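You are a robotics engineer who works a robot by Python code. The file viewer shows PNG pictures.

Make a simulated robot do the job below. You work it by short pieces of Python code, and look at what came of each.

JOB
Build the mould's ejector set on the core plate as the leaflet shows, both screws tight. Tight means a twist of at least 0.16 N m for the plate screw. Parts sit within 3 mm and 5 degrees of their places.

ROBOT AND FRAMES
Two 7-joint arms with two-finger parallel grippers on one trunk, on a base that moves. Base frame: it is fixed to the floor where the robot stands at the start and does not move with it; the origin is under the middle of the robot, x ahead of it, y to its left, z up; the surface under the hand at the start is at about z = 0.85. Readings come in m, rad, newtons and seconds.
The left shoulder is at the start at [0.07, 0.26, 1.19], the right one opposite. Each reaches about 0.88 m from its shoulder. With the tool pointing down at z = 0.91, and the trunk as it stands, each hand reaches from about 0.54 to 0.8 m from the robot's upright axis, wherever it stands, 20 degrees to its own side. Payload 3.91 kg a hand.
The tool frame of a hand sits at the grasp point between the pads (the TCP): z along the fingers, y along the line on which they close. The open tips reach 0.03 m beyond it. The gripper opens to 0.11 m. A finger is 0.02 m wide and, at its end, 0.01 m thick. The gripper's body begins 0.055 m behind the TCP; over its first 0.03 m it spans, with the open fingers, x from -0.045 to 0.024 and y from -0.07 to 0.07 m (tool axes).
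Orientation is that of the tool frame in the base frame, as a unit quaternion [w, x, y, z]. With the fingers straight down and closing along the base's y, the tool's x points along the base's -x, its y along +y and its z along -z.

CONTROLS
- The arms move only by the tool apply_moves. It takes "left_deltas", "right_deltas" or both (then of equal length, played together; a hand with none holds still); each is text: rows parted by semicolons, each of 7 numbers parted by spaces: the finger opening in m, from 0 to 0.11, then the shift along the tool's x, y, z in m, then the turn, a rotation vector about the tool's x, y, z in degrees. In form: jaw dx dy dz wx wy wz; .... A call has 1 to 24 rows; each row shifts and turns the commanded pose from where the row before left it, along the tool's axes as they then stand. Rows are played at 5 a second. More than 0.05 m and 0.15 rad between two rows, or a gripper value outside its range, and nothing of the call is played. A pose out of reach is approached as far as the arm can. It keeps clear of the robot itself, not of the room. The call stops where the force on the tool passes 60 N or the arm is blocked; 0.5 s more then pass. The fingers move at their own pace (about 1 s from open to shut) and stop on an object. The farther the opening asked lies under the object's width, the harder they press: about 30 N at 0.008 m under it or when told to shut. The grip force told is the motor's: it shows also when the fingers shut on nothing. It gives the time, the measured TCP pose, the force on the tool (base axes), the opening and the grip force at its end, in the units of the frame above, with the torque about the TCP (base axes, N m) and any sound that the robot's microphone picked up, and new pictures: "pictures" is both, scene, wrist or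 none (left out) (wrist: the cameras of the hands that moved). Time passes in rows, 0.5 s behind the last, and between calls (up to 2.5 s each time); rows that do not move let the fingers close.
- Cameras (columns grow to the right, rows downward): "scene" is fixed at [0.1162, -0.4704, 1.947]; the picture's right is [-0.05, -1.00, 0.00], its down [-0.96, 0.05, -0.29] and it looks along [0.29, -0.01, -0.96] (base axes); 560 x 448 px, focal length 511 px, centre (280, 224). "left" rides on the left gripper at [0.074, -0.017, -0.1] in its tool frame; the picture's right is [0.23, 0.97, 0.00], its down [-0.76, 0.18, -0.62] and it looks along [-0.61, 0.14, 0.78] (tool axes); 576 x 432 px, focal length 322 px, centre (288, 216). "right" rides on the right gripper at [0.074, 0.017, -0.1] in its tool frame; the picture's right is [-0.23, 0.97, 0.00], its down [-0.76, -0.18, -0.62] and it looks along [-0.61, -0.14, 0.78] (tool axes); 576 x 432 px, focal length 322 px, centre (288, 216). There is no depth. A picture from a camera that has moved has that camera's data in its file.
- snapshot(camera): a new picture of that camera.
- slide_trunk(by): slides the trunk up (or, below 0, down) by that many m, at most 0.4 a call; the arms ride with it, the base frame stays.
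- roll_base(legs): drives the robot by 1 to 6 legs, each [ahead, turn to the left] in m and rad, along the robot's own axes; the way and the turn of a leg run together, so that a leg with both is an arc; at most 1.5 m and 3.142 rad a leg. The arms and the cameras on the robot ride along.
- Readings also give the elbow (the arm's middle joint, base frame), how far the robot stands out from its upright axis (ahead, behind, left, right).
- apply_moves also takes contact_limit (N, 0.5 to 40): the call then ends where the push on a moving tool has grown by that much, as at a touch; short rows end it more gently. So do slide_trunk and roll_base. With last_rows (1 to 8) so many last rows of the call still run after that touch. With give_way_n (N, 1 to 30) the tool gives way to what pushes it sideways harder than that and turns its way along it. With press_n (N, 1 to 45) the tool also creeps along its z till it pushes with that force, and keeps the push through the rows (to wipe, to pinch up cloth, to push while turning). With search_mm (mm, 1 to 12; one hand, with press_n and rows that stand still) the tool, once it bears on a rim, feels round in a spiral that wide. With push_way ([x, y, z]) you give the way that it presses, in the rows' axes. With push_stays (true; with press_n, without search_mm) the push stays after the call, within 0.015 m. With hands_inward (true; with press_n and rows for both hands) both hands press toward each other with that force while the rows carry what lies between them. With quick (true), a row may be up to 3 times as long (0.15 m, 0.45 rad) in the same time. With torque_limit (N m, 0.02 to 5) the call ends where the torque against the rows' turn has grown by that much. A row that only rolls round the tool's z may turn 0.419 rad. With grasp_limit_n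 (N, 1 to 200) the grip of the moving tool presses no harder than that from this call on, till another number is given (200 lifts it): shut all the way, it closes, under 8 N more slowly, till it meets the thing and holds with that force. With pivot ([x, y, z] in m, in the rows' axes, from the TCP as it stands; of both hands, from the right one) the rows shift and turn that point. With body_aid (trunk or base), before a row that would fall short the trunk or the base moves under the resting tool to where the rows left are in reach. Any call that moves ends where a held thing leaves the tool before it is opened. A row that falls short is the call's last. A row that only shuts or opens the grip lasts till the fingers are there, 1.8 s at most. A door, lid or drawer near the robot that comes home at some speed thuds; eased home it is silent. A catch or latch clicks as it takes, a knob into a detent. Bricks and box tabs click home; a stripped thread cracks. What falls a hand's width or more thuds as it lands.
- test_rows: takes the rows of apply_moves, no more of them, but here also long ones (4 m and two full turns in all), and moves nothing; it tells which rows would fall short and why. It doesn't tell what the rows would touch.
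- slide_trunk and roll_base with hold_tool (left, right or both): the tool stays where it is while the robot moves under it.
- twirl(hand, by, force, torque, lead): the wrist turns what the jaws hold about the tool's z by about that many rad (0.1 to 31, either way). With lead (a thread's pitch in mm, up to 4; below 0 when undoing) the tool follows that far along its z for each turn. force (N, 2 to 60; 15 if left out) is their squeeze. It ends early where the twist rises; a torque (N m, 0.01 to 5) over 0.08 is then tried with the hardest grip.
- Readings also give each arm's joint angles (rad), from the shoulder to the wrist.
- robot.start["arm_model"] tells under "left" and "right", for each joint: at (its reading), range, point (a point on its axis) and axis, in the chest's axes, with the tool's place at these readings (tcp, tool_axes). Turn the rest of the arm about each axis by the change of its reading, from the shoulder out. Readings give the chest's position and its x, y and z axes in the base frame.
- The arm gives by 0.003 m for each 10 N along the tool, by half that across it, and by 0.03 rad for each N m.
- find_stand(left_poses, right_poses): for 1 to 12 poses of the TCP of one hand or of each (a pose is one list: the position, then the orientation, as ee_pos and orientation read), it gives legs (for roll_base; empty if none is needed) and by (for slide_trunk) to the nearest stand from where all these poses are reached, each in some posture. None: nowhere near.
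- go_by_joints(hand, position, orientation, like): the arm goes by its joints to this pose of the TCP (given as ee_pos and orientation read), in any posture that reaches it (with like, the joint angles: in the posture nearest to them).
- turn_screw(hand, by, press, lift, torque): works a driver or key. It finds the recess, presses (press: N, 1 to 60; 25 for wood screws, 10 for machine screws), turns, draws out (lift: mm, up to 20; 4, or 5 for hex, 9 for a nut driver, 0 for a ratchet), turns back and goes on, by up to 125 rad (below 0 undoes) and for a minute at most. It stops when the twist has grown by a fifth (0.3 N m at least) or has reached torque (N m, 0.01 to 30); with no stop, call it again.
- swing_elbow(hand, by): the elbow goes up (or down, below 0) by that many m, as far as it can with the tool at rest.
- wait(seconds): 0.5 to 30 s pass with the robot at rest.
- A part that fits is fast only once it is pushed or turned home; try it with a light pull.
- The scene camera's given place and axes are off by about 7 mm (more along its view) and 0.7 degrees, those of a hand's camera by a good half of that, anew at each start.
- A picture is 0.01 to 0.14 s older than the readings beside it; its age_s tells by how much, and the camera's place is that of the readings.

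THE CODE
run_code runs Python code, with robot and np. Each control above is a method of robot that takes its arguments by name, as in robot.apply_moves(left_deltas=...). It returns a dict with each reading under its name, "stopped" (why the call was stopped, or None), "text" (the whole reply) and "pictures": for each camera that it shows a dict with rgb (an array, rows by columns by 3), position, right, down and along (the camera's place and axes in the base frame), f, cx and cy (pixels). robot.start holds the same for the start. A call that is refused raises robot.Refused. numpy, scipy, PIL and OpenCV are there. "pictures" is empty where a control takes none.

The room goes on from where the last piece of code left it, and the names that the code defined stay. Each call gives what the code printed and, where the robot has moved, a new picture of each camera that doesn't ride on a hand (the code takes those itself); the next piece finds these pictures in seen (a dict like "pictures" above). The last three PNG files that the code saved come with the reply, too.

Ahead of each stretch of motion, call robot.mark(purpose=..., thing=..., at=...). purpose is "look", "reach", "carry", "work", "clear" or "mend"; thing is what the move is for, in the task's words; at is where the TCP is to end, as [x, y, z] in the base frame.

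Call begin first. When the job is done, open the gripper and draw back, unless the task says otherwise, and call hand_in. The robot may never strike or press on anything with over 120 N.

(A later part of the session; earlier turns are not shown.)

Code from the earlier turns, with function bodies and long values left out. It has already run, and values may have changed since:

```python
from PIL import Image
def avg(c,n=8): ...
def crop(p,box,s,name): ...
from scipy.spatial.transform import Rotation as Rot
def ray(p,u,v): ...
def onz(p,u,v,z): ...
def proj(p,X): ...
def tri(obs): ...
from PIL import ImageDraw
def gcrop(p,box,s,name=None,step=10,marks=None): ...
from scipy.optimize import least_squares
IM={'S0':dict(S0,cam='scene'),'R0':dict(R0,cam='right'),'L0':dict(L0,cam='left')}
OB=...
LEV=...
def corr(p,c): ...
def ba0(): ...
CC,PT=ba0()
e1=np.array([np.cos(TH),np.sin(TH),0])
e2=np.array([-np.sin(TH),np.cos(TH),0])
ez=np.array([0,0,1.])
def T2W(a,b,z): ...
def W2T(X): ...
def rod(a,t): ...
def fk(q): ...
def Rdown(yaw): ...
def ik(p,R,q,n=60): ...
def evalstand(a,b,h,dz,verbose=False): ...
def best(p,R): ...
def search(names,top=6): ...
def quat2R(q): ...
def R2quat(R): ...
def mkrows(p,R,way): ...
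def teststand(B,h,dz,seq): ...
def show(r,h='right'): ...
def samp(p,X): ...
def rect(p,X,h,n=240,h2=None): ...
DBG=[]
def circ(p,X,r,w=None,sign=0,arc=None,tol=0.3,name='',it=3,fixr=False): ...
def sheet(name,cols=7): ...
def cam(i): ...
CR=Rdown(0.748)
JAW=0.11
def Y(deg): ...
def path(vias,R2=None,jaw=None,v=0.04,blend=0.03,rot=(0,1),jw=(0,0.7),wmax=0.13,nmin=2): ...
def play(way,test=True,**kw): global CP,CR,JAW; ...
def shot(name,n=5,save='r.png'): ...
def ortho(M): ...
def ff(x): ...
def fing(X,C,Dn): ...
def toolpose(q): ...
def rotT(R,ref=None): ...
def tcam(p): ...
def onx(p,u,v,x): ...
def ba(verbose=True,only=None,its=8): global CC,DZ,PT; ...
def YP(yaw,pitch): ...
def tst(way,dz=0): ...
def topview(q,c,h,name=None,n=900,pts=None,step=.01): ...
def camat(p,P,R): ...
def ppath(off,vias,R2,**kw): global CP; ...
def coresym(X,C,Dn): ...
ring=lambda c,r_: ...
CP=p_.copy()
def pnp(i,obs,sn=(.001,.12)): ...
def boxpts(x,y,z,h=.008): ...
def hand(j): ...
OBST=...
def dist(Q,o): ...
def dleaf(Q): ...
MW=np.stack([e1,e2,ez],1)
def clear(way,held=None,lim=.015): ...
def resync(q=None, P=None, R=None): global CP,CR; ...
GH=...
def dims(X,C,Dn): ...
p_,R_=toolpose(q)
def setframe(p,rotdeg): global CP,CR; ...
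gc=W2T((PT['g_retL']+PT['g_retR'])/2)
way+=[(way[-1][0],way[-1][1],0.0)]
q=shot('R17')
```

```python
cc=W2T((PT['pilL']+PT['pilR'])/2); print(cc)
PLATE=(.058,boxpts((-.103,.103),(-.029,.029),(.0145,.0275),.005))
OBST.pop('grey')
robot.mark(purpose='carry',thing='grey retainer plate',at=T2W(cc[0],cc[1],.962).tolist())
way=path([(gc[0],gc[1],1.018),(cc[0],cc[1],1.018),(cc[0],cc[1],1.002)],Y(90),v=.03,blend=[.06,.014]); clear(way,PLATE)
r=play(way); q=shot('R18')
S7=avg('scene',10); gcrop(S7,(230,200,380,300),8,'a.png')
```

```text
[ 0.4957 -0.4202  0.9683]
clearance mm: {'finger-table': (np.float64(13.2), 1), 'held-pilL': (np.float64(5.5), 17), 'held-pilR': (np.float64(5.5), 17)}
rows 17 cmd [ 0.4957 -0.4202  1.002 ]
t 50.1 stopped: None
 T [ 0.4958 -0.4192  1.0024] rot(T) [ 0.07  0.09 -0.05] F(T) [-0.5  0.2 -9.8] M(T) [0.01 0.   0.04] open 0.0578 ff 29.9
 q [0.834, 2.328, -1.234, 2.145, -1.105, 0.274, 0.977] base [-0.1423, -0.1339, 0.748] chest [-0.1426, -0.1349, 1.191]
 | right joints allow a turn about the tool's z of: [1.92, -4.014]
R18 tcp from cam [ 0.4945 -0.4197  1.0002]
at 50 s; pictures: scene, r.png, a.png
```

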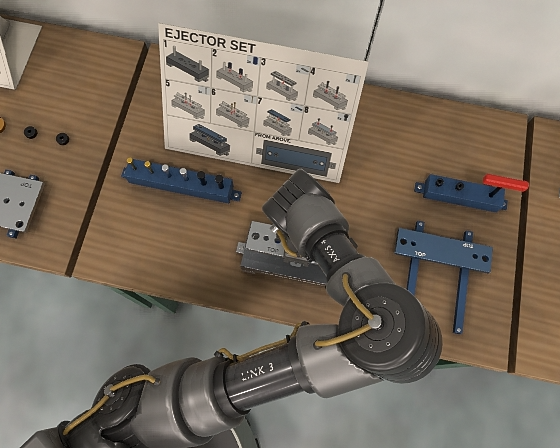

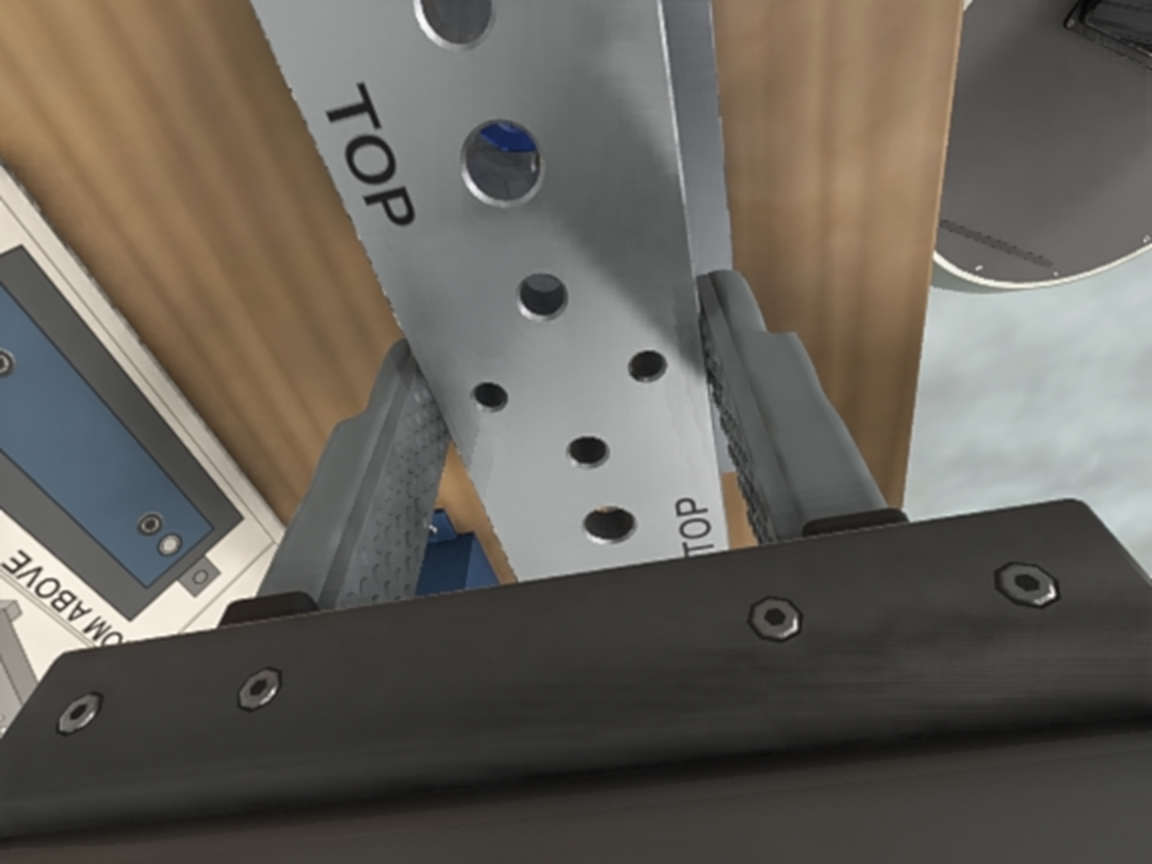

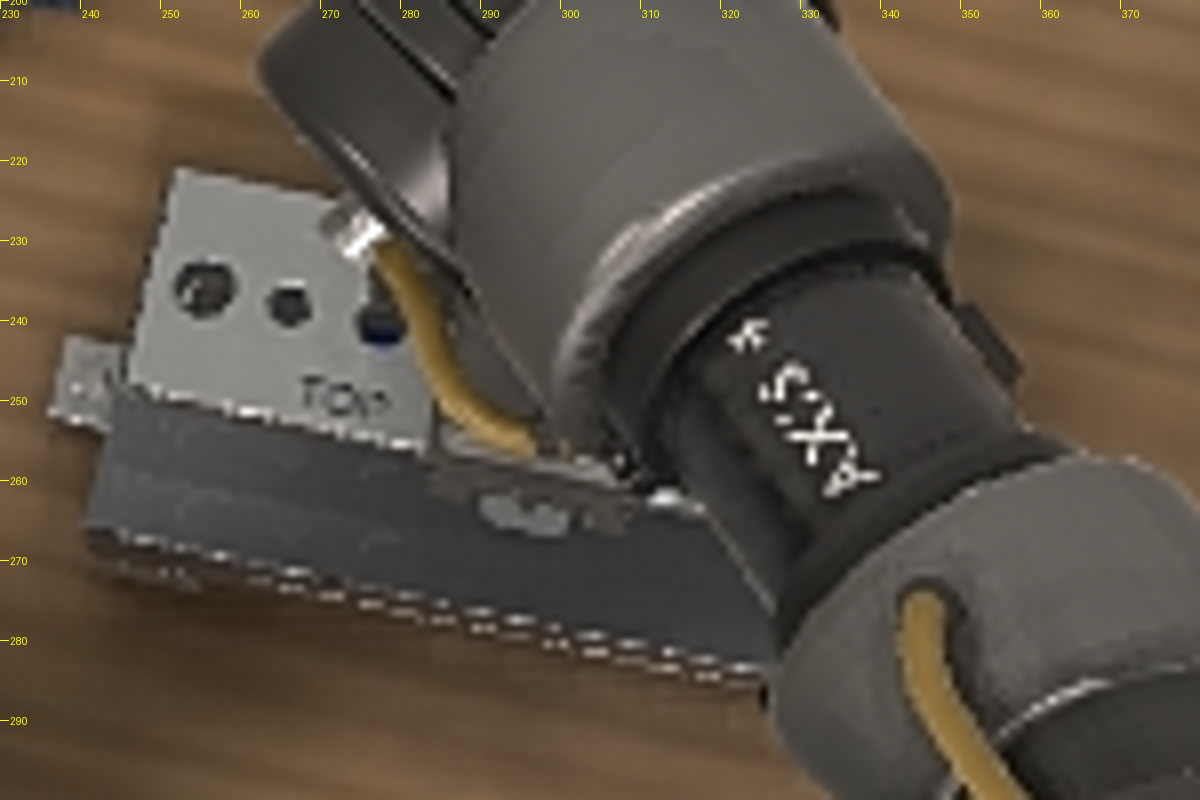

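```python
GM=dict(retR=(0,-.045,.0068),silR=(0,-.02,.0048),goldN=(-.017,0,.0038),goldF=(.017,0,.0038),silL=(0,.02,.0048),retL=(0,.045,.0068))
def platefit(q,c,names,model=GM,tol=.22,**kw):
    uv=[];L=[]
    for n in names:
        a,b,rr=model[n]; X,r_,u=circ(q,T2W(*(np.array(c)+[a,b,0])),rr,name=n,tol=tol,**kw); uv.append(u); L.append((a,b,0))
    L=np.array(L); uv=np.array(uv)
    def f(x): return np.r_[(proj(q,(L@Rot.from_rotvec(x[3:]).as_matrix().T+x[:3])@MW.T)-uv).ravel()/.35,x[3:5]/np.radians(.3)]
    s=least_squares(f,np.r_[c,0,0,0],x_scale=1e-3); print('plate',s.x[:3],np.degrees(s.x[3:]),'res',np.round(np.abs(s.fun).max()*.35,2)); return s.x
x=platefit(tcam(IM['R17']),(0,.0,-.0145),list(GM))
x=platefit(tcam(IM['R18']),(0,.0,-.0145),list(GM))
IM['S7']=dict(S7,cam='scene'); Sc=cam('S7')
for n,b,rr in [('gui',.09,.0078),('scr',.068,.005)]:
    X,r_,_=circ(Sc,T2W(cc[0],cc[1]+b,.987),rr,name=n,sign=1); print(W2T(X)-[cc[0],cc[1]+b,0],r_)
sheet('a.png')
q=corr(IM['R18'],CC['right'])
print([W2T(onz(q,u,v,.9042)) for u,v in [(356,2),(366.5,133)]],W2T(PT['c_NL']),W2T(PT['c_NR']))
gcrop(IM['R18'],(320,0,400,260),4,'b.png',marks=proj(q,np.array([PT['c_NL']+(PT['c_NR']-PT['c_NL'])*t for t in np.linspace(0,1,15)])))
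```

```text
plate [-0.0001 -0.0003 -0.0136] [-0.0472 -0.0444 -0.0364] res 0.89
plate [-0.0001 -0.0006 -0.0136] [-0.3753  0.0131 -0.0377] res 1.0
[-0.0013 -0.0004  0.987 ] 0.007505231913510153
[-0.0015 -0.0002  0.987 ] 0.005076379529321651
[array([ 0.4455, -0.4681,  0.9042]), array([ 0.446 , -0.3962,  0.9042])] [ 0.446  -0.3054  0.9042] [ 0.446  -0.5346  0.9042]
at 50 s; pictures: a.png, b.png
```

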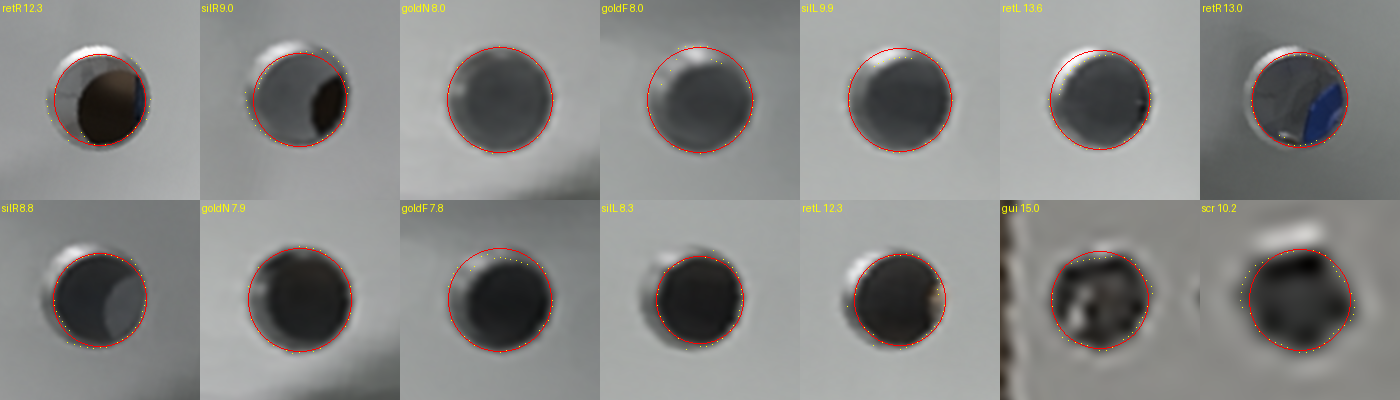

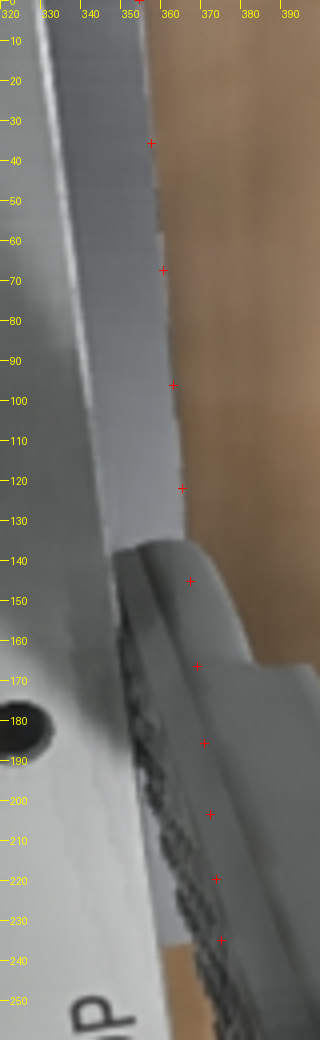

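```python
c0=W2T(CP)
r=play(path([c0+[.001,0,-.003],c0+[.001,0,-.046]],v=.006,blend=.002),contact_limit=8)
q=shot('R19')
```

```text
(commanded pose taken from the reading)
rows 11 cmd [ 0.495  -0.419   0.9599]
t 52.9 stopped: stopped in row 11 (right hand): the force on the tool changed by as much as was asked; the commanded pose now lies on the row's line, as far along as the tool got
 T [ 0.495  -0.419   0.9599] rot(T) [ 0.07  0.09 -0.21] F(T) [  0.4  -0.3 -10.6] M(T) [0.03 0.01 0.  ] open 0.0578 ff 29.3
 q [0.869, 2.264, -1.358, 2.135, -1.044, 0.176, 0.977] base [-0.1423, -0.1339, 0.748] chest [-0.1426, -0.1351, 1.1909]
 | right joints allow a turn about the tool's z of: [1.92, -4.014]
 | stopped in row 11 (right hand): the force on the tool changed by as much as was asked; the commanded pose now lies on the row's line, as far along as the tool got
R19 tcp from cam [ 0.4964 -0.4194  0.9588]
at 53 s; pictures: scene, r.png
```

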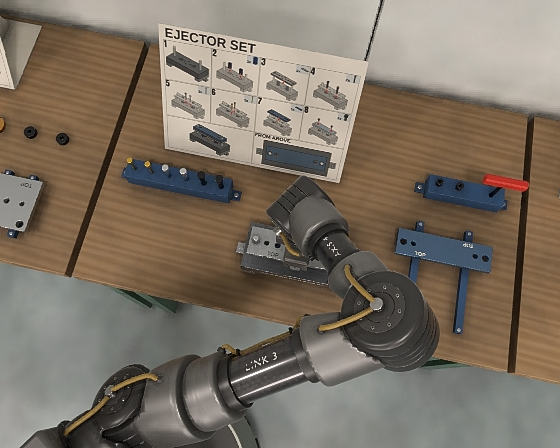

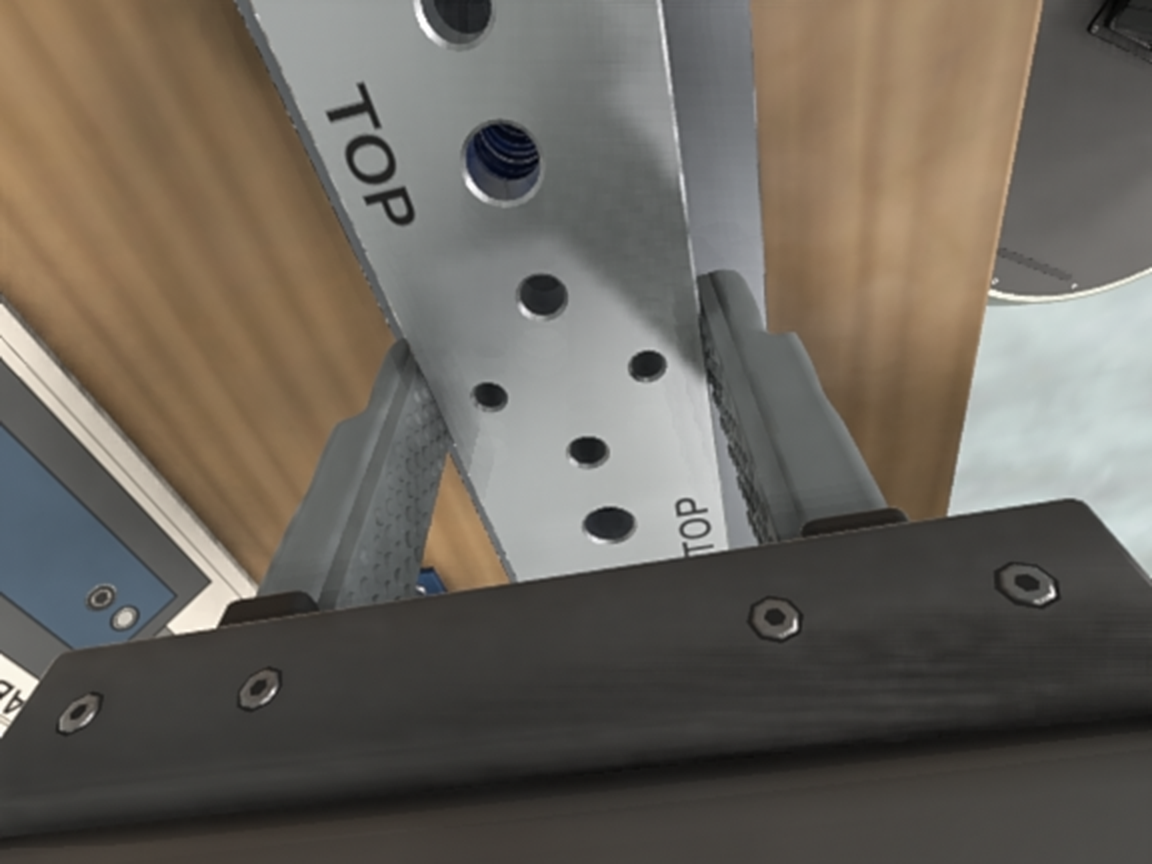

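```python
CR=Y(90); CP=T2W(.4957,-.4195,.9593); c0=W2T(CP)
r=play(path([c0+[0,0,-.003]],v=.002))
```

```text
rows 2 cmd [ 0.4957 -0.4195  0.9563]
t 53.5 stopped: None
 T [ 0.4949 -0.419   0.9598] rot(T) [ 0.07  0.09 -0.21] F(T) [ 0.  -2.  -2.3] M(T) [-0.05 -0.    0.  ] open 0.0578 ff 29.7
 q [0.869, 2.262, -1.361, 2.133, -1.042, 0.175, 0.976] base [-0.1423, -0.1339, 0.748] chest [-0.1415, -0.134, 1.1904]
 | right joints allow a turn about the tool's z of: [1.92, -4.014]
at 54 s; pictures: scene
```

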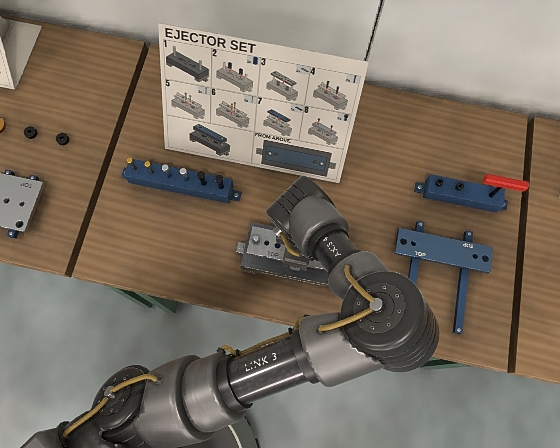

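```python
robot.mark(purpose='clear',thing='grey retainer plate',at=T2W(.4957,-.4195,1.02).tolist())
r=play([(CP,CR,.072)])
OBST['plate']=('b',(.4667,.5247),(-.523,-.317),(.936,.9458)); OBST.pop('sprLset'); OBST.pop('sprRset')
k=W2T(PT['blk2']); c0=W2T(CP)
way=path([c0+[0,0,.072],(k[0]-.02,k[1]-.03,1.028),(k[0],k[1],1.005),(k[0],k[1],.985)],jaw=.032,v=.04,blend=[.035,.05,.01],jw=(.25,.8)); clear(way)
robot.mark(purpose='reach',thing='first black return pin',at=T2W(k[0],k[1],.96).tolist())
r=play(way); q=shot('R20')
S8=avg('scene',10); gcrop(S8,(230,200,380,300),8,'a.png')
```

```text
rows 1 cmd [ 0.4957 -0.4195  0.9563]
t 55.1 stopped: None
 T [ 0.4961 -0.4179  0.9619] rot(T) [ 0.14  0.18 -0.21] F(T) [-0.1  1.   0. ] M(T) [ 0.01 -0.01  0.  ] open 0.072 ff 0.1
 q [0.867, 2.262, -1.358, 2.133, -1.044, 0.178, 0.977] base [-0.1423, -0.1339, 0.748] chest [-0.1412, -0.1338, 1.1903]
 | right joints allow a turn about the tool's z of: [1.92, -4.014]
clearance mm: {'finger-plate': (np.float64(7.0), 1)}
rows 11 cmd [ 0.6162 -0.2209  0.985 ]
t 57.8 stopped: None
 T [ 0.6164 -0.2199  0.9875] rot(T) [-0.18  0.14 -0.05] F(T) [-0.6 -0.3 -0.5] M(T) [ 0.01  0.   -0.02] open 0.0323 ff 0.0
 q [-0.099, 1.988, -0.244, 1.791, -1.141, 0.332, 1.271] base [-0.1423, -0.1339, 0.748] chest [-0.1417, -0.1322, 1.1897]
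 | right joints allow a turn about the tool's z of: [1.745, -4.538]
R20 tcp from cam [ 0.6163 -0.2187  0.9867]
at 58 s; pictures: scene, r.png, a.png
```

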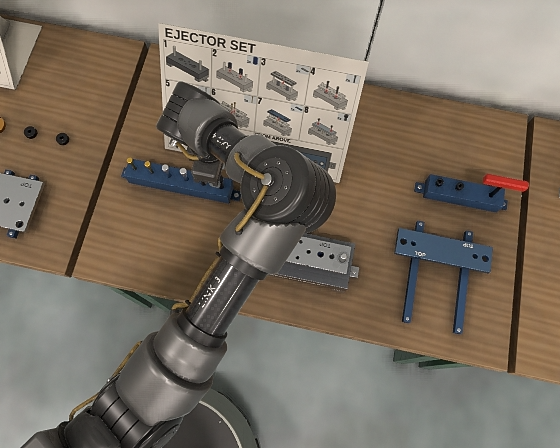

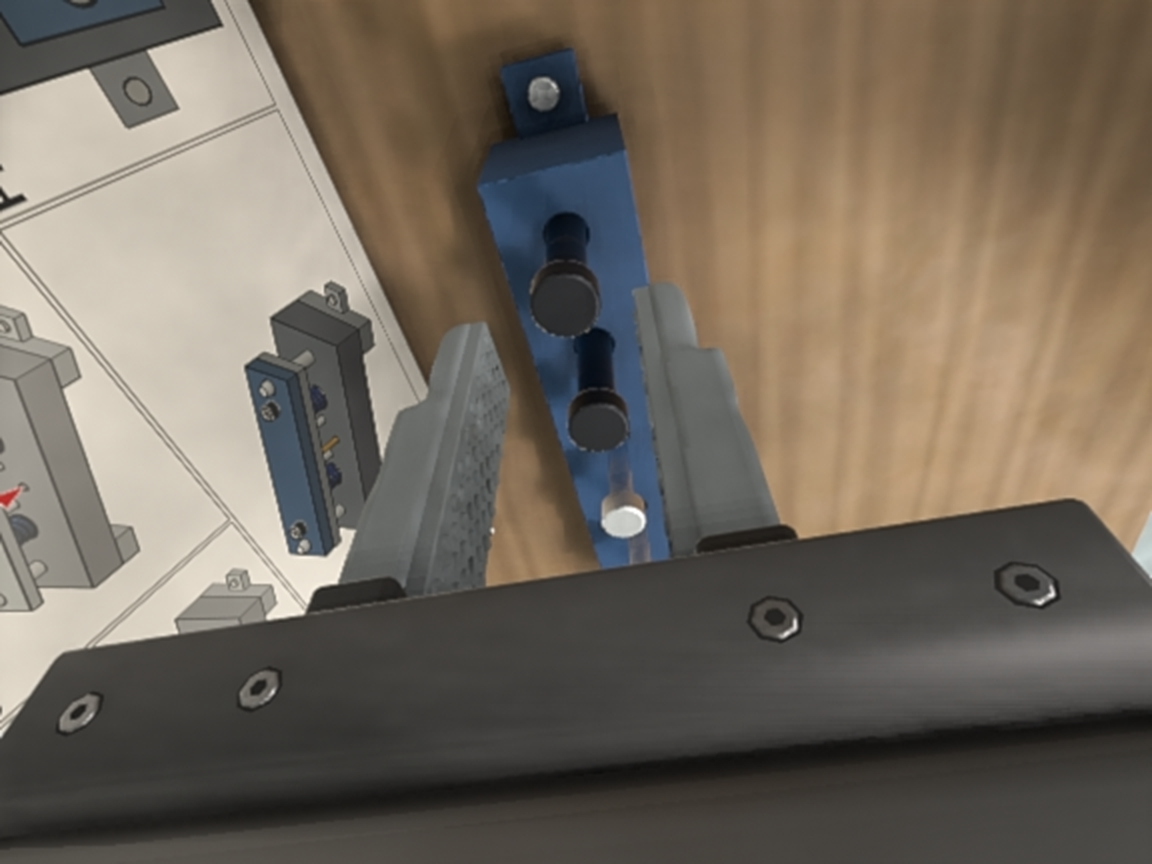

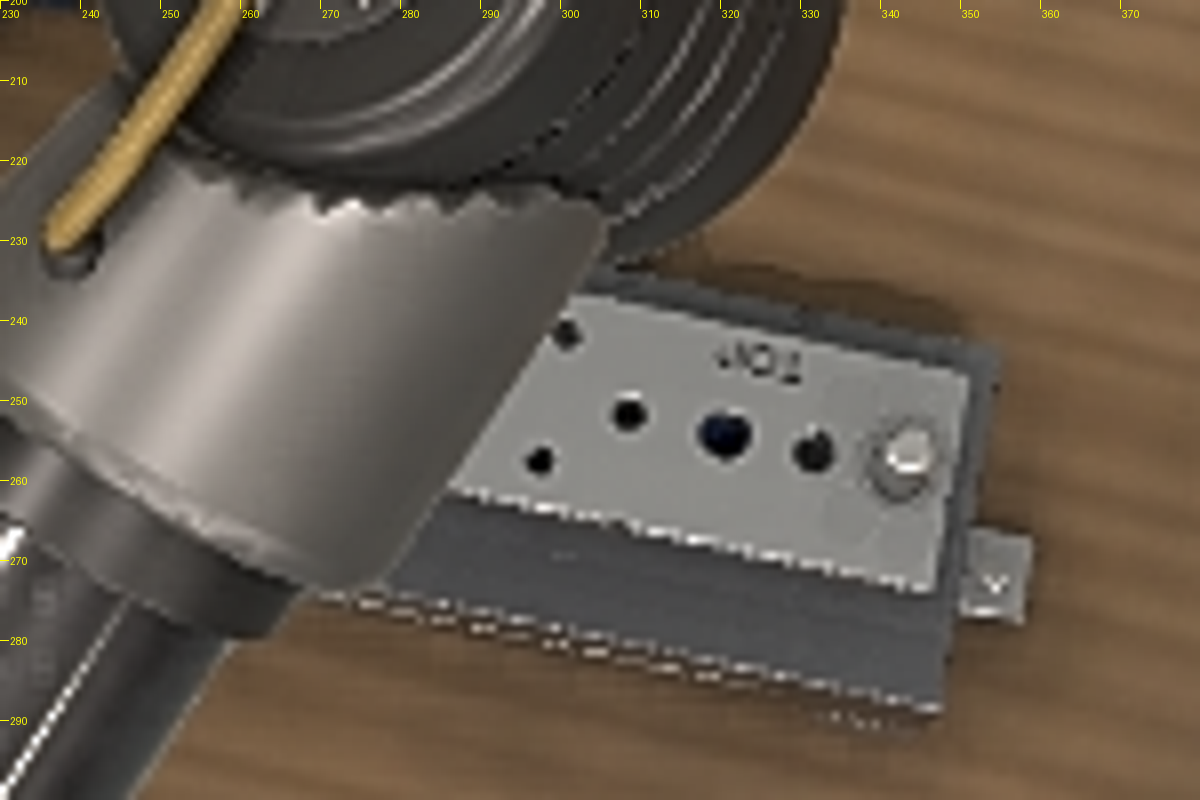

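```python
OB['R20']=dict(k_NR=(312.8,75.3),k_FR=(238.5,93.3),k_NRb=(309,57),pinbolt=(271.7,46.8))
for n,rr,kw in [('blk2',.0086,dict(arc=(-10,190),sign=1)),('blk1',.0086,dict(arc=(-10,190),sign=1)),('sil2',.0068,dict(sign=-1))]:
    X,r_,OB['R20'][n]=circ(q,PT[n]+[0,0,0],rr,name=n,tol=.25,**kw); print(n,W2T(X),r_)
sheet('a.png')
ba(only=('blk','sil','gold','k_NR'))
q=cam('R20'); p_,R_=toolpose(q); print('tool',W2T(p_),W2T(CP),rotT(R_))
def overlay(q,rings,box,s):
    im=gcrop(q,box,s); d=ImageDraw.Draw(im); th=np.linspace(0,2*np.pi,60)
    for c,r_,col in rings:
        uv=(proj(q,c+r_*(np.cos(th)[:,None]*e1+np.sin(th)[:,None]*e2))-box[:2])*s
        for u,v in uv: d.ellipse([u-1,v-1,u+1,v+1],fill=col)
    return im
im=Image.new('RGB',(1800,900))
def headrings(n,R,rs): return [(PT[n],R,'red'),(PT[n]-.008*ez,R,'lime'),(np.r_[PT[n][:2],.893],rs,'cyan')]
im.paste(overlay(cam('R5'),headrings('blk1',.009,.005),(75,5,195,110),5),(0,0)); im.paste(overlay(cam('R5'),headrings('sil2',.007,.0035),(55,125,175,195),5),(0,530))
im.paste(overlay(cam('R3'),headrings('gold1',.006,.0025),(120,70,225,195),6),(600,0)); im.paste(overlay(cam('R20'),headrings('blk2',.009,.005),(255,100,310,175),10),(1240,0)); im.save('b.png')
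```

```text
blk2 [ 0.6171 -0.2184  0.9388] 0.008027348545867553
blk1 [ 0.6171 -0.1781  0.9388] 0.008069162181537914
sil2 [ 0.6168 -0.1392  0.9392] 0.0072300446871509175
chi2 102.3 213 right [ 1.718  -2.2097  1.6104] [-0.4072  0.2043  0.201 ] sd [0.25 0.45 0.58] [0.1  0.08 0.06]
blk1 [ 0.616  -0.1809  0.9397] [0.5 0.5 0.8]
blk2 [ 0.6161 -0.2205  0.9398] [0.5 0.5 0.9]
gold1 [ 0.6162 -0.021   0.939 ] [0.6 0.7 0.9]
gold2 [ 0.6164 -0.0607  0.939 ] [0.8 0.7 1. ]
k_NR [ 0.5941 -0.2401  0.8935] [0.5 0.5 0.9]
k_NRb [ 0.5937 -0.2402  0.8515] [0.5 0.5 1. ]
sil1 [ 0.6163 -0.1013  0.9395] [0.6 0.6 0.9]
sil2 [ 0.6161 -0.1412  0.9395] [0.5 0.5 0.9]
tool [ 0.6155 -0.2195  0.9853] [ 0.6162 -0.2209  0.985 ] [-0.19  0.25 -0.11]
at 58 s; pictures: a.png, b.png
```

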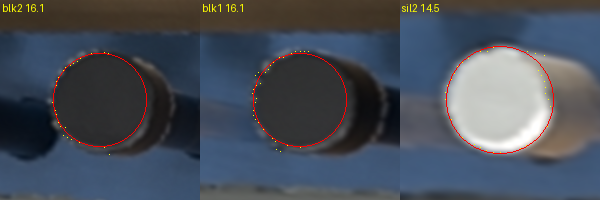

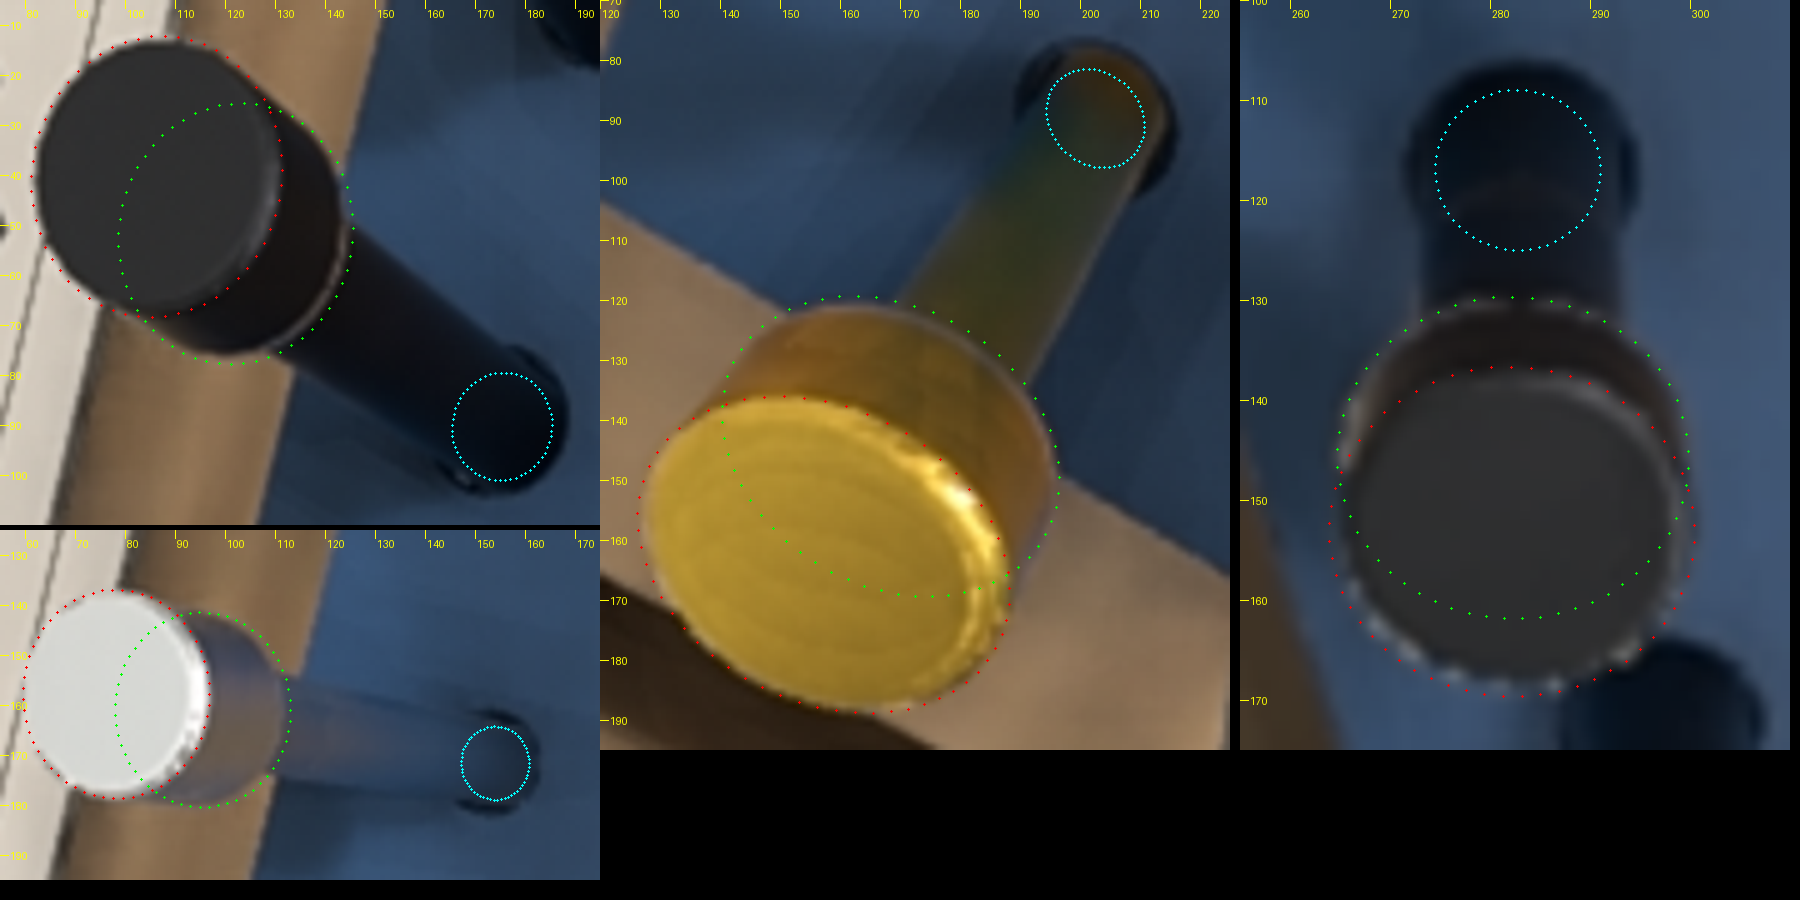

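```python
setframe(p_,(-.1,.15,-.1))
k=W2T(PT['blk2']); OBST.pop('blk2')
way=path([(k[0],k[1],.975),(k[0],k[1],.9595)],Y(90),v=.012,blend=.008,rot=(0,.5)); clear(way)
way+=[(way[-1][0],way[-1][1],0.0)]
r=play(way); q=shot('R21')
def headfit(i,R,z=-.02,**kw):
    X,r_,_=circ(tcam(IM[i]),T2W(0,0,z),R,name=i,tol=.2,**kw); print('head in tool',W2T(X)*1e3,r_*2e3); return W2T(X)
headfit('R21',.0083,arc=(20,160),sign=1); sheet('a.png')
```

```text
clearance mm: {}
rows 5 cmd [ 0.6161 -0.2205  0.9595]
t 59.6 stopped: None
 T [ 0.6175 -0.2201  0.9609] rot(T) [ 0.02 -0.16 -0.05] F(T) [-0.6 -0.7  0.5] M(T) [ 0.02 -0.    0.02] open 0.017 ff 30.2
 q [-0.12, 1.943, -0.257, 1.791, -1.115, 0.274, 1.269] base [-0.1423, -0.1339, 0.748] chest [-0.1415, -0.1325, 1.1897]
 | right joints allow a turn about the tool's z of: [1.745, -4.538]
R21 tcp from cam [ 0.6179 -0.2211  0.9605]
head in tool [ -0.0033   0.9797 -20.    ] 16.218571493337205
at 60 s; pictures: scene, r.png, a.png
```

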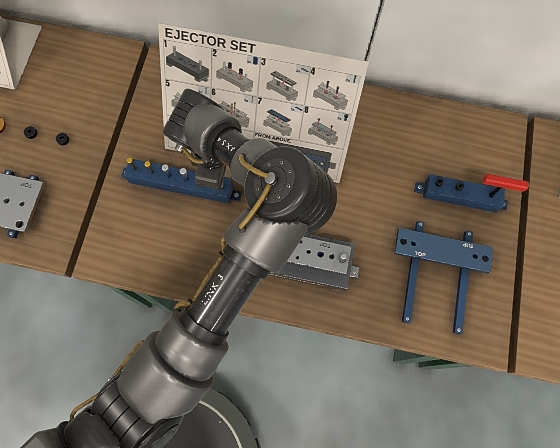

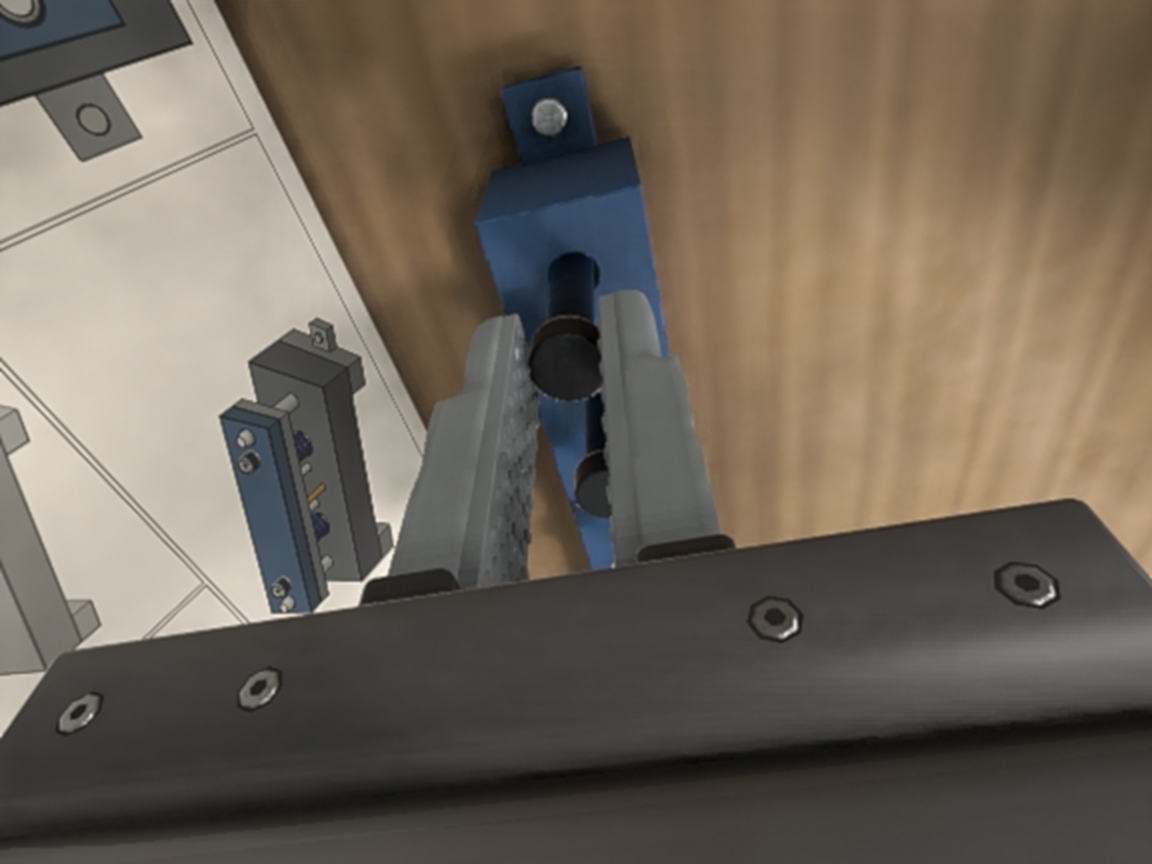

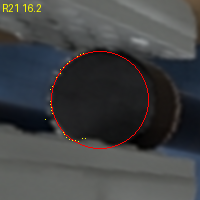

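```python
HOLE={n:np.array([cc[0]+a,cc[1]+b,.9458]) for n,(a,b,_) in GM.items()}
def pinpts(r_,L=.11): return np.array([[r_*np.cos(t),r_*np.sin(t),z] for t in np.linspace(0,6.28,12) for z in np.arange(.03,L+.001,.004)])
def lift_and_carry(h,zh,zc=1.075,side=.012,pull=.05):
    c0=W2T(CP); keep=(CP.copy(),CR.copy())
    way=[(CP+ez*d,CR,JAW) for d in (.004,.013,.027)]
    globals()['CP']=way[-1][0]
    w2=path([(c0[0],c0[1],zc),(h[0]+side*2.5,h[1]+.02,zc),(h[0],h[1],zc),(h[0],h[1],zh)],Y(90),v=.03,blend=[zc-c0[2]-pull,.04,.012])
    globals()['CP']=keep[0]; return way+w2
h=HOLE['retL']
robot.mark(purpose='carry',thing='first black return pin',at=T2W(h[0],h[1],.976).tolist())
way=lift_and_carry(h,1.061); clear(way[5:],(.017,pinpts(.006))) if False else None
o=OBST.pop('rack'); clear(way,(.017,pinpts(.006))); OBST['rack']=o
for p,R,j in way[:9]: print(W2T(p))
r=play(way); q=shot('R22')
```

```text
clearance mm: {'held-table': (np.float64(0.8), 1), 'held-plate': (np.float64(5.2), 15)}
[ 0.6161 -0.2205  0.9635]
[ 0.6161 -0.2205  0.9725]
[ 0.6161 -0.2205  0.9865]
[ 0.6161 -0.2205  0.9959]
[ 0.616  -0.2207  1.0147]
[ 0.6129 -0.2253  1.0422]
[ 0.6033 -0.2397  1.0639]
[ 0.5887 -0.2614  1.0737]
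[ 0.573  -0.2847  1.075 ]
rows 15 cmd [ 0.4957 -0.3752  1.061 ]
t 63.0 stopped: None
 T [ 0.4963 -0.3764  1.061 ] rot(T) [ 0.02 -0.16 -0.05] F(T) [ 0.6  0.5 -1.2] M(T) [0.01 0.   0.01] open 0.017 ff 30.5
 q [0.7, 2.368, -0.96, 2.192, -1.147, 0.414, 1.114] base [-0.1423, -0.1339, 0.748] chest [-0.1428, -0.1347, 1.1923]
 | right joints allow a turn about the tool's z of: [1.92, -4.014]
R22 tcp from cam [ 0.4959 -0.3759  1.0603]
at 63 s; pictures: scene, r.png
```

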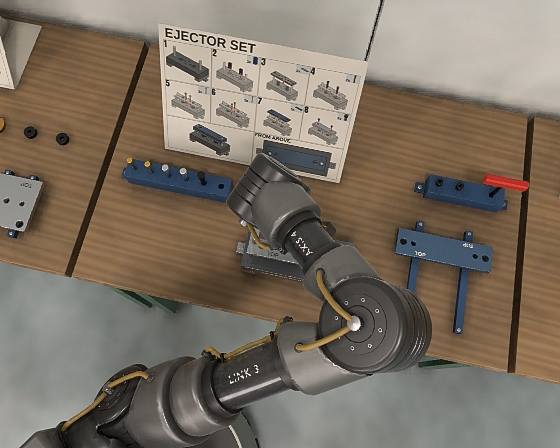

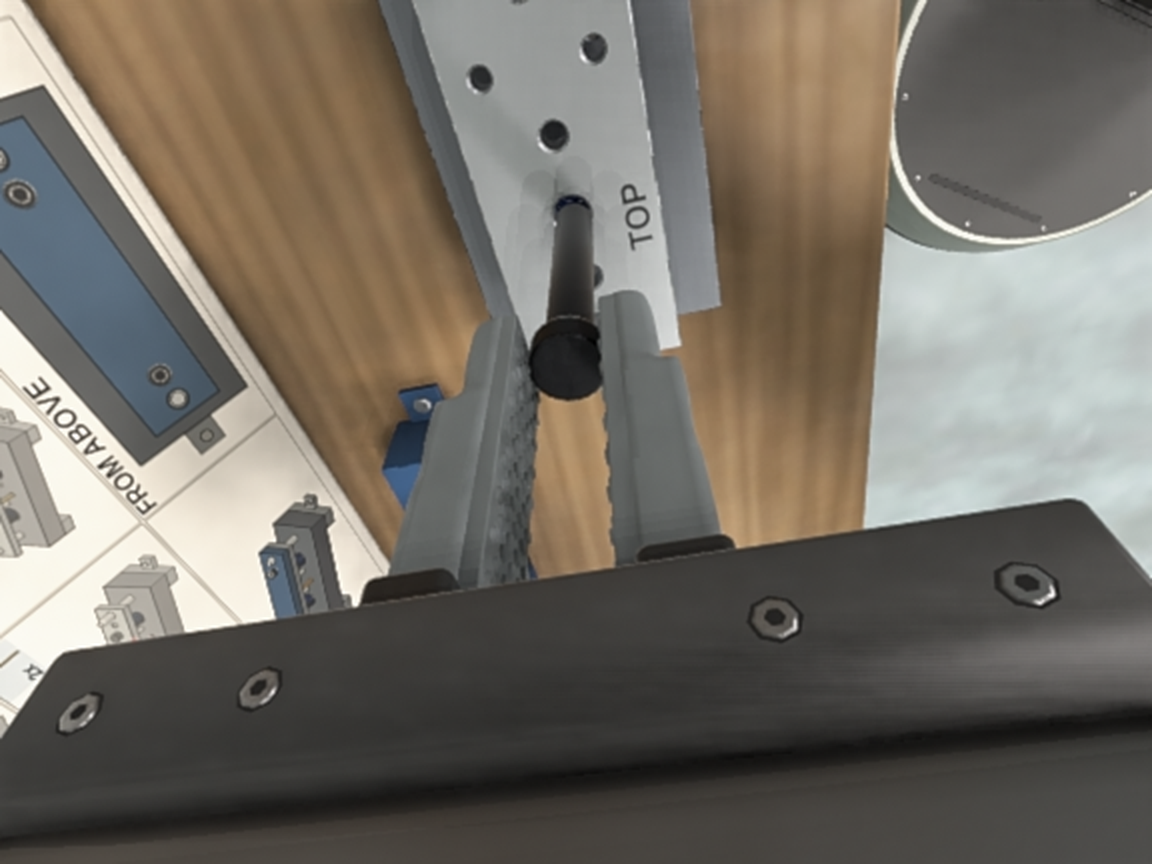

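```python
def holefit(q,n,c=None):
    a,b,rr=GM[n]; return circ(q,T2W(*(HOLE[n] if c is None else c)),rr-.0005,name=n,tol=.3,sign=1)
OB['R22']=dict(c_NL=(360.3,152.8))
for n in ['goldN','goldF','silL']:
    X,r_,uv=holefit(q,n); print(n,(W2T(X)-HOLE[n])*1e3,r_)
sheet('a.png')
p_,R_=toolpose(q); print(W2T(p_),rotT(R_))
overlay(q,[(p_+R_@[-.0007,0,L],.006,c) for L,c in [(.10,'red'),(.11,'lime')]]+[(T2W(*HOLE['retL']),.007,'cyan'),(p_+R_@[-.0007,0,.0205],.0085,'yellow')],(250,80,320,210),10).save('b.png')
```

```text
goldN [-0.825   1.3612  0.    ] 0.0035812387375627193
goldF [-0.8482  1.3798  0.    ] 0.0034402169331501906
silL [-0.7309  1.3474  0.    ] 0.004311214518114428
[ 0.4957 -0.3757  1.0604] [ 0.1  -0.06 -0.02]
at 63 s; pictures: a.png, b.png
```

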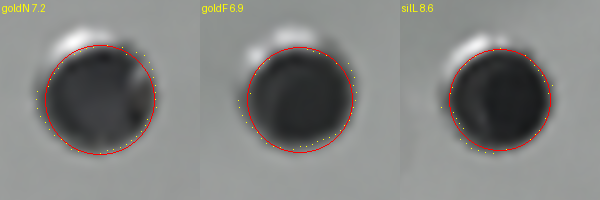

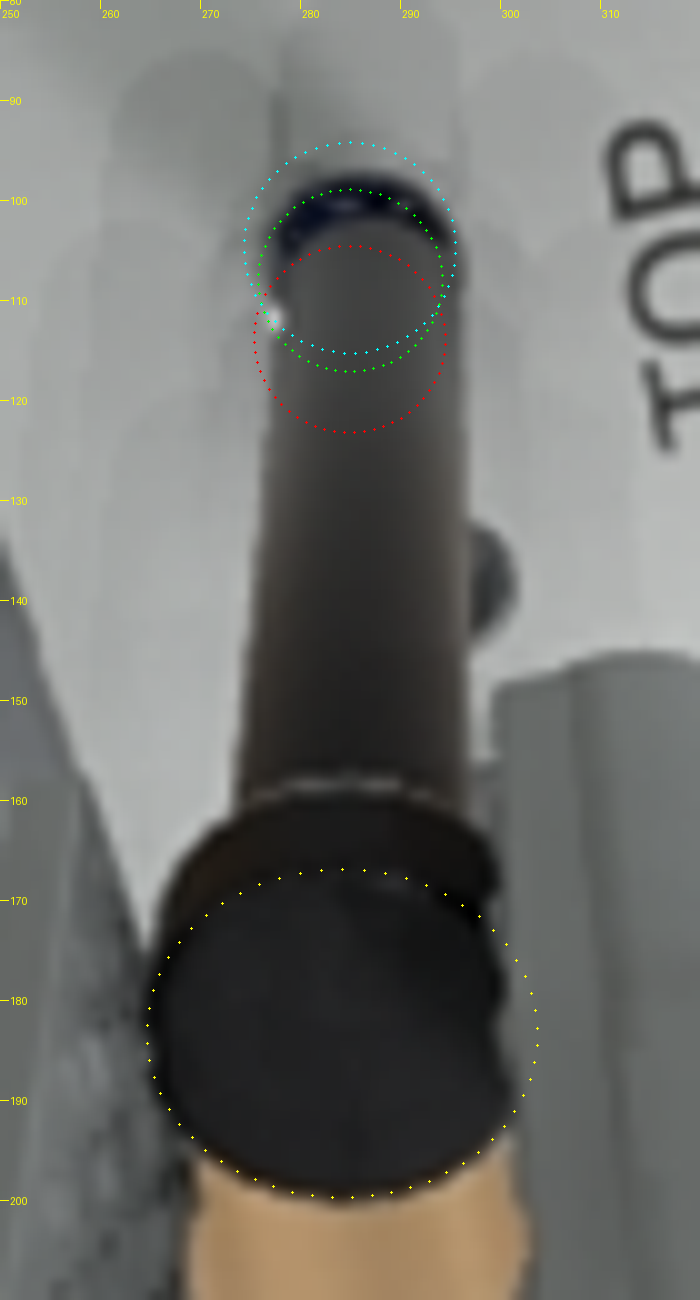

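```python
def descend(dxy,z0,marks,zend,limit=4,fine=.002,coarse=.005):
    # z0: the actual TCP height now; marks: heights at which the tip meets a rim (slow there)
    c0=W2T(CP); zs=[]; z=z0
    while z>zend+1e-6:
        near=any(m-.002<z<m+.007 for m in marks) or z<zend+.004 or not zs
        z=max(zend,z-(fine if near else coarse)); zs.append(z)
    way=[(T2W(c0[0]+dxy[0],c0[1]+dxy[1],c0[2]+z-z0),CR,JAW) for z in zs]
    return way
way=descend((0,.0009),1.0606,[1.052,1.010],.9762,fine=.0025,coarse=.0065); print(len(way))
r=play(way,contact_limit=4); q=shot('R23')
```

```text
20
rows 20 cmd [ 0.4957 -0.3743  0.9766]
t 68.3 stopped: None
 T [ 0.4974 -0.3758  0.9776] rot(T) [ 0.02 -0.16 -0.05] F(T) [-1.1 -0.4 -0.3] M(T) [-0.03  0.02  0.03] open 0.017 ff 30.4
 q [0.759, 2.229, -1.19, 2.208, -1.049, 0.19, 1.134] base [-0.1423, -0.1339, 0.748] chest [-0.1435, -0.1335, 1.1923]
 | right joints allow a turn about the tool's z of: [1.745, -4.014]
R23 tcp from cam [ 0.496  -0.3749  0.9777]
at 68 s; pictures: scene, r.png
```

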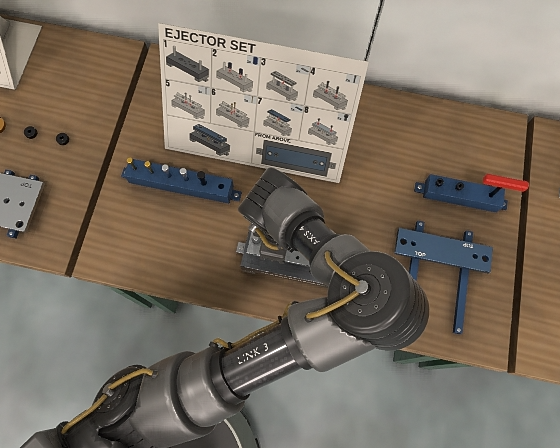

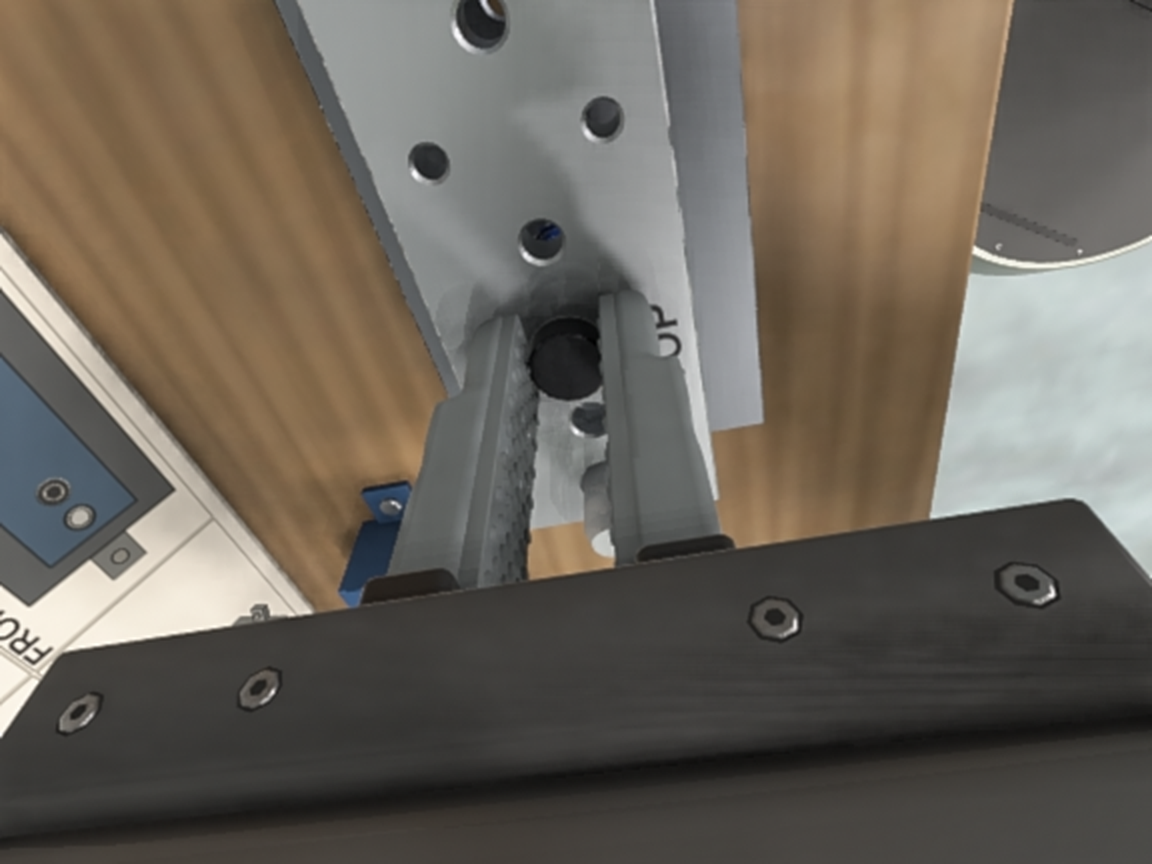

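```python
x=platefit(tcam(IM['R23']),(0,-.045,-.031),['silR','goldN','goldF','silL'],tol=.3,sign=1); DBG.clear()
def release_and_fetch(prev,name,thing,jaw_rel,jaw,tag,dz=0):
    c0=W2T(CP); robot.mark(purpose='clear',thing=prev,at=T2W(c0[0],c0[1],1.02).tolist())
    play([(CP,CR,jaw_rel)]); shot(tag+'rel',save='rel.png')
    k=W2T(PT[name]); o=OBST.pop(name)
    way=path([c0+[0,0,.047],(k[0]-.01,k[1]-.015,1.015),(k[0],k[1],1.0),(k[0],k[1],.9595+dz)],Y(90),jaw=jaw,v=.04,blend=[.03,.04,.012],jw=(.2,.6))
    p=way[-1][0]; way=way[:-1]+[(p+.002*ez,way[-1][1],jaw),(p,way[-1][1],jaw)]
    OBST[name]=o; clear(way,lim=.008); OBST.pop(name)
    robot.mark(purpose='reach',thing=thing,at=p.tolist())
    r=play(way+[(p,way[-1][1],0.0)]); return shot(tag)
q=release_and_fetch('first black return pin','blk1','second black return pin',.026,.030,'R24')
headfit('R24',.0083,arc=(20,160),sign=1); sheet('a.png')
```

```text
plate [-0.0002 -0.044  -0.0327] [ 0.0015 -0.0137  0.0938] res 0.42
rows 1 cmd [ 0.4957 -0.3743  0.9766]
t 69.0 stopped: None
 T [ 0.4976 -0.3745  0.977 ] rot(T) [ 0.02 -0.16 -0.05] F(T) [-0.2  0.7  3.2] M(T) [-0.02  0.06  0.03] open 0.0256 ff 0.0
 q [0.759, 2.229, -1.19, 2.204, -1.049, 0.19, 1.133] base [-0.1423, -0.1339, 0.748] chest [-0.1435, -0.1334, 1.1923]
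 | right joints allow a turn about the tool's z of: [1.745, -4.014]
R24rel tcp from cam [ 0.4965 -0.3754  0.9774]
clearance mm: {'finger-plate': (np.float64(4.7), 1), 'finger-blk1': (np.float64(5.9), 10)}
rows 13 cmd [ 0.616  -0.1809  0.9595]
t 72.2 stopped: None
 T [ 0.6173 -0.1817  0.959 ] rot(T) [-0.07 -0.09 -0.05] F(T) [-0.9  0.2  0.1] M(T) [0.02 0.01 0.  ] open 0.0166 ff 29.1
 q [-0.356, 1.991, -0.058, 1.775, -1.061, 0.297, 1.358] base [-0.1423, -0.1339, 0.748] chest [-0.142, -0.1333, 1.1908]
 | right joints allow a turn about the tool's z of: [1.745, -4.712]
R24 tcp from cam [ 0.6182 -0.1808  0.9583]
head in tool [  0.3932   1.8418 -20.    ] 16.284236454811555
at 72 s; pictures: scene, rel.png, r.png, a.png
```

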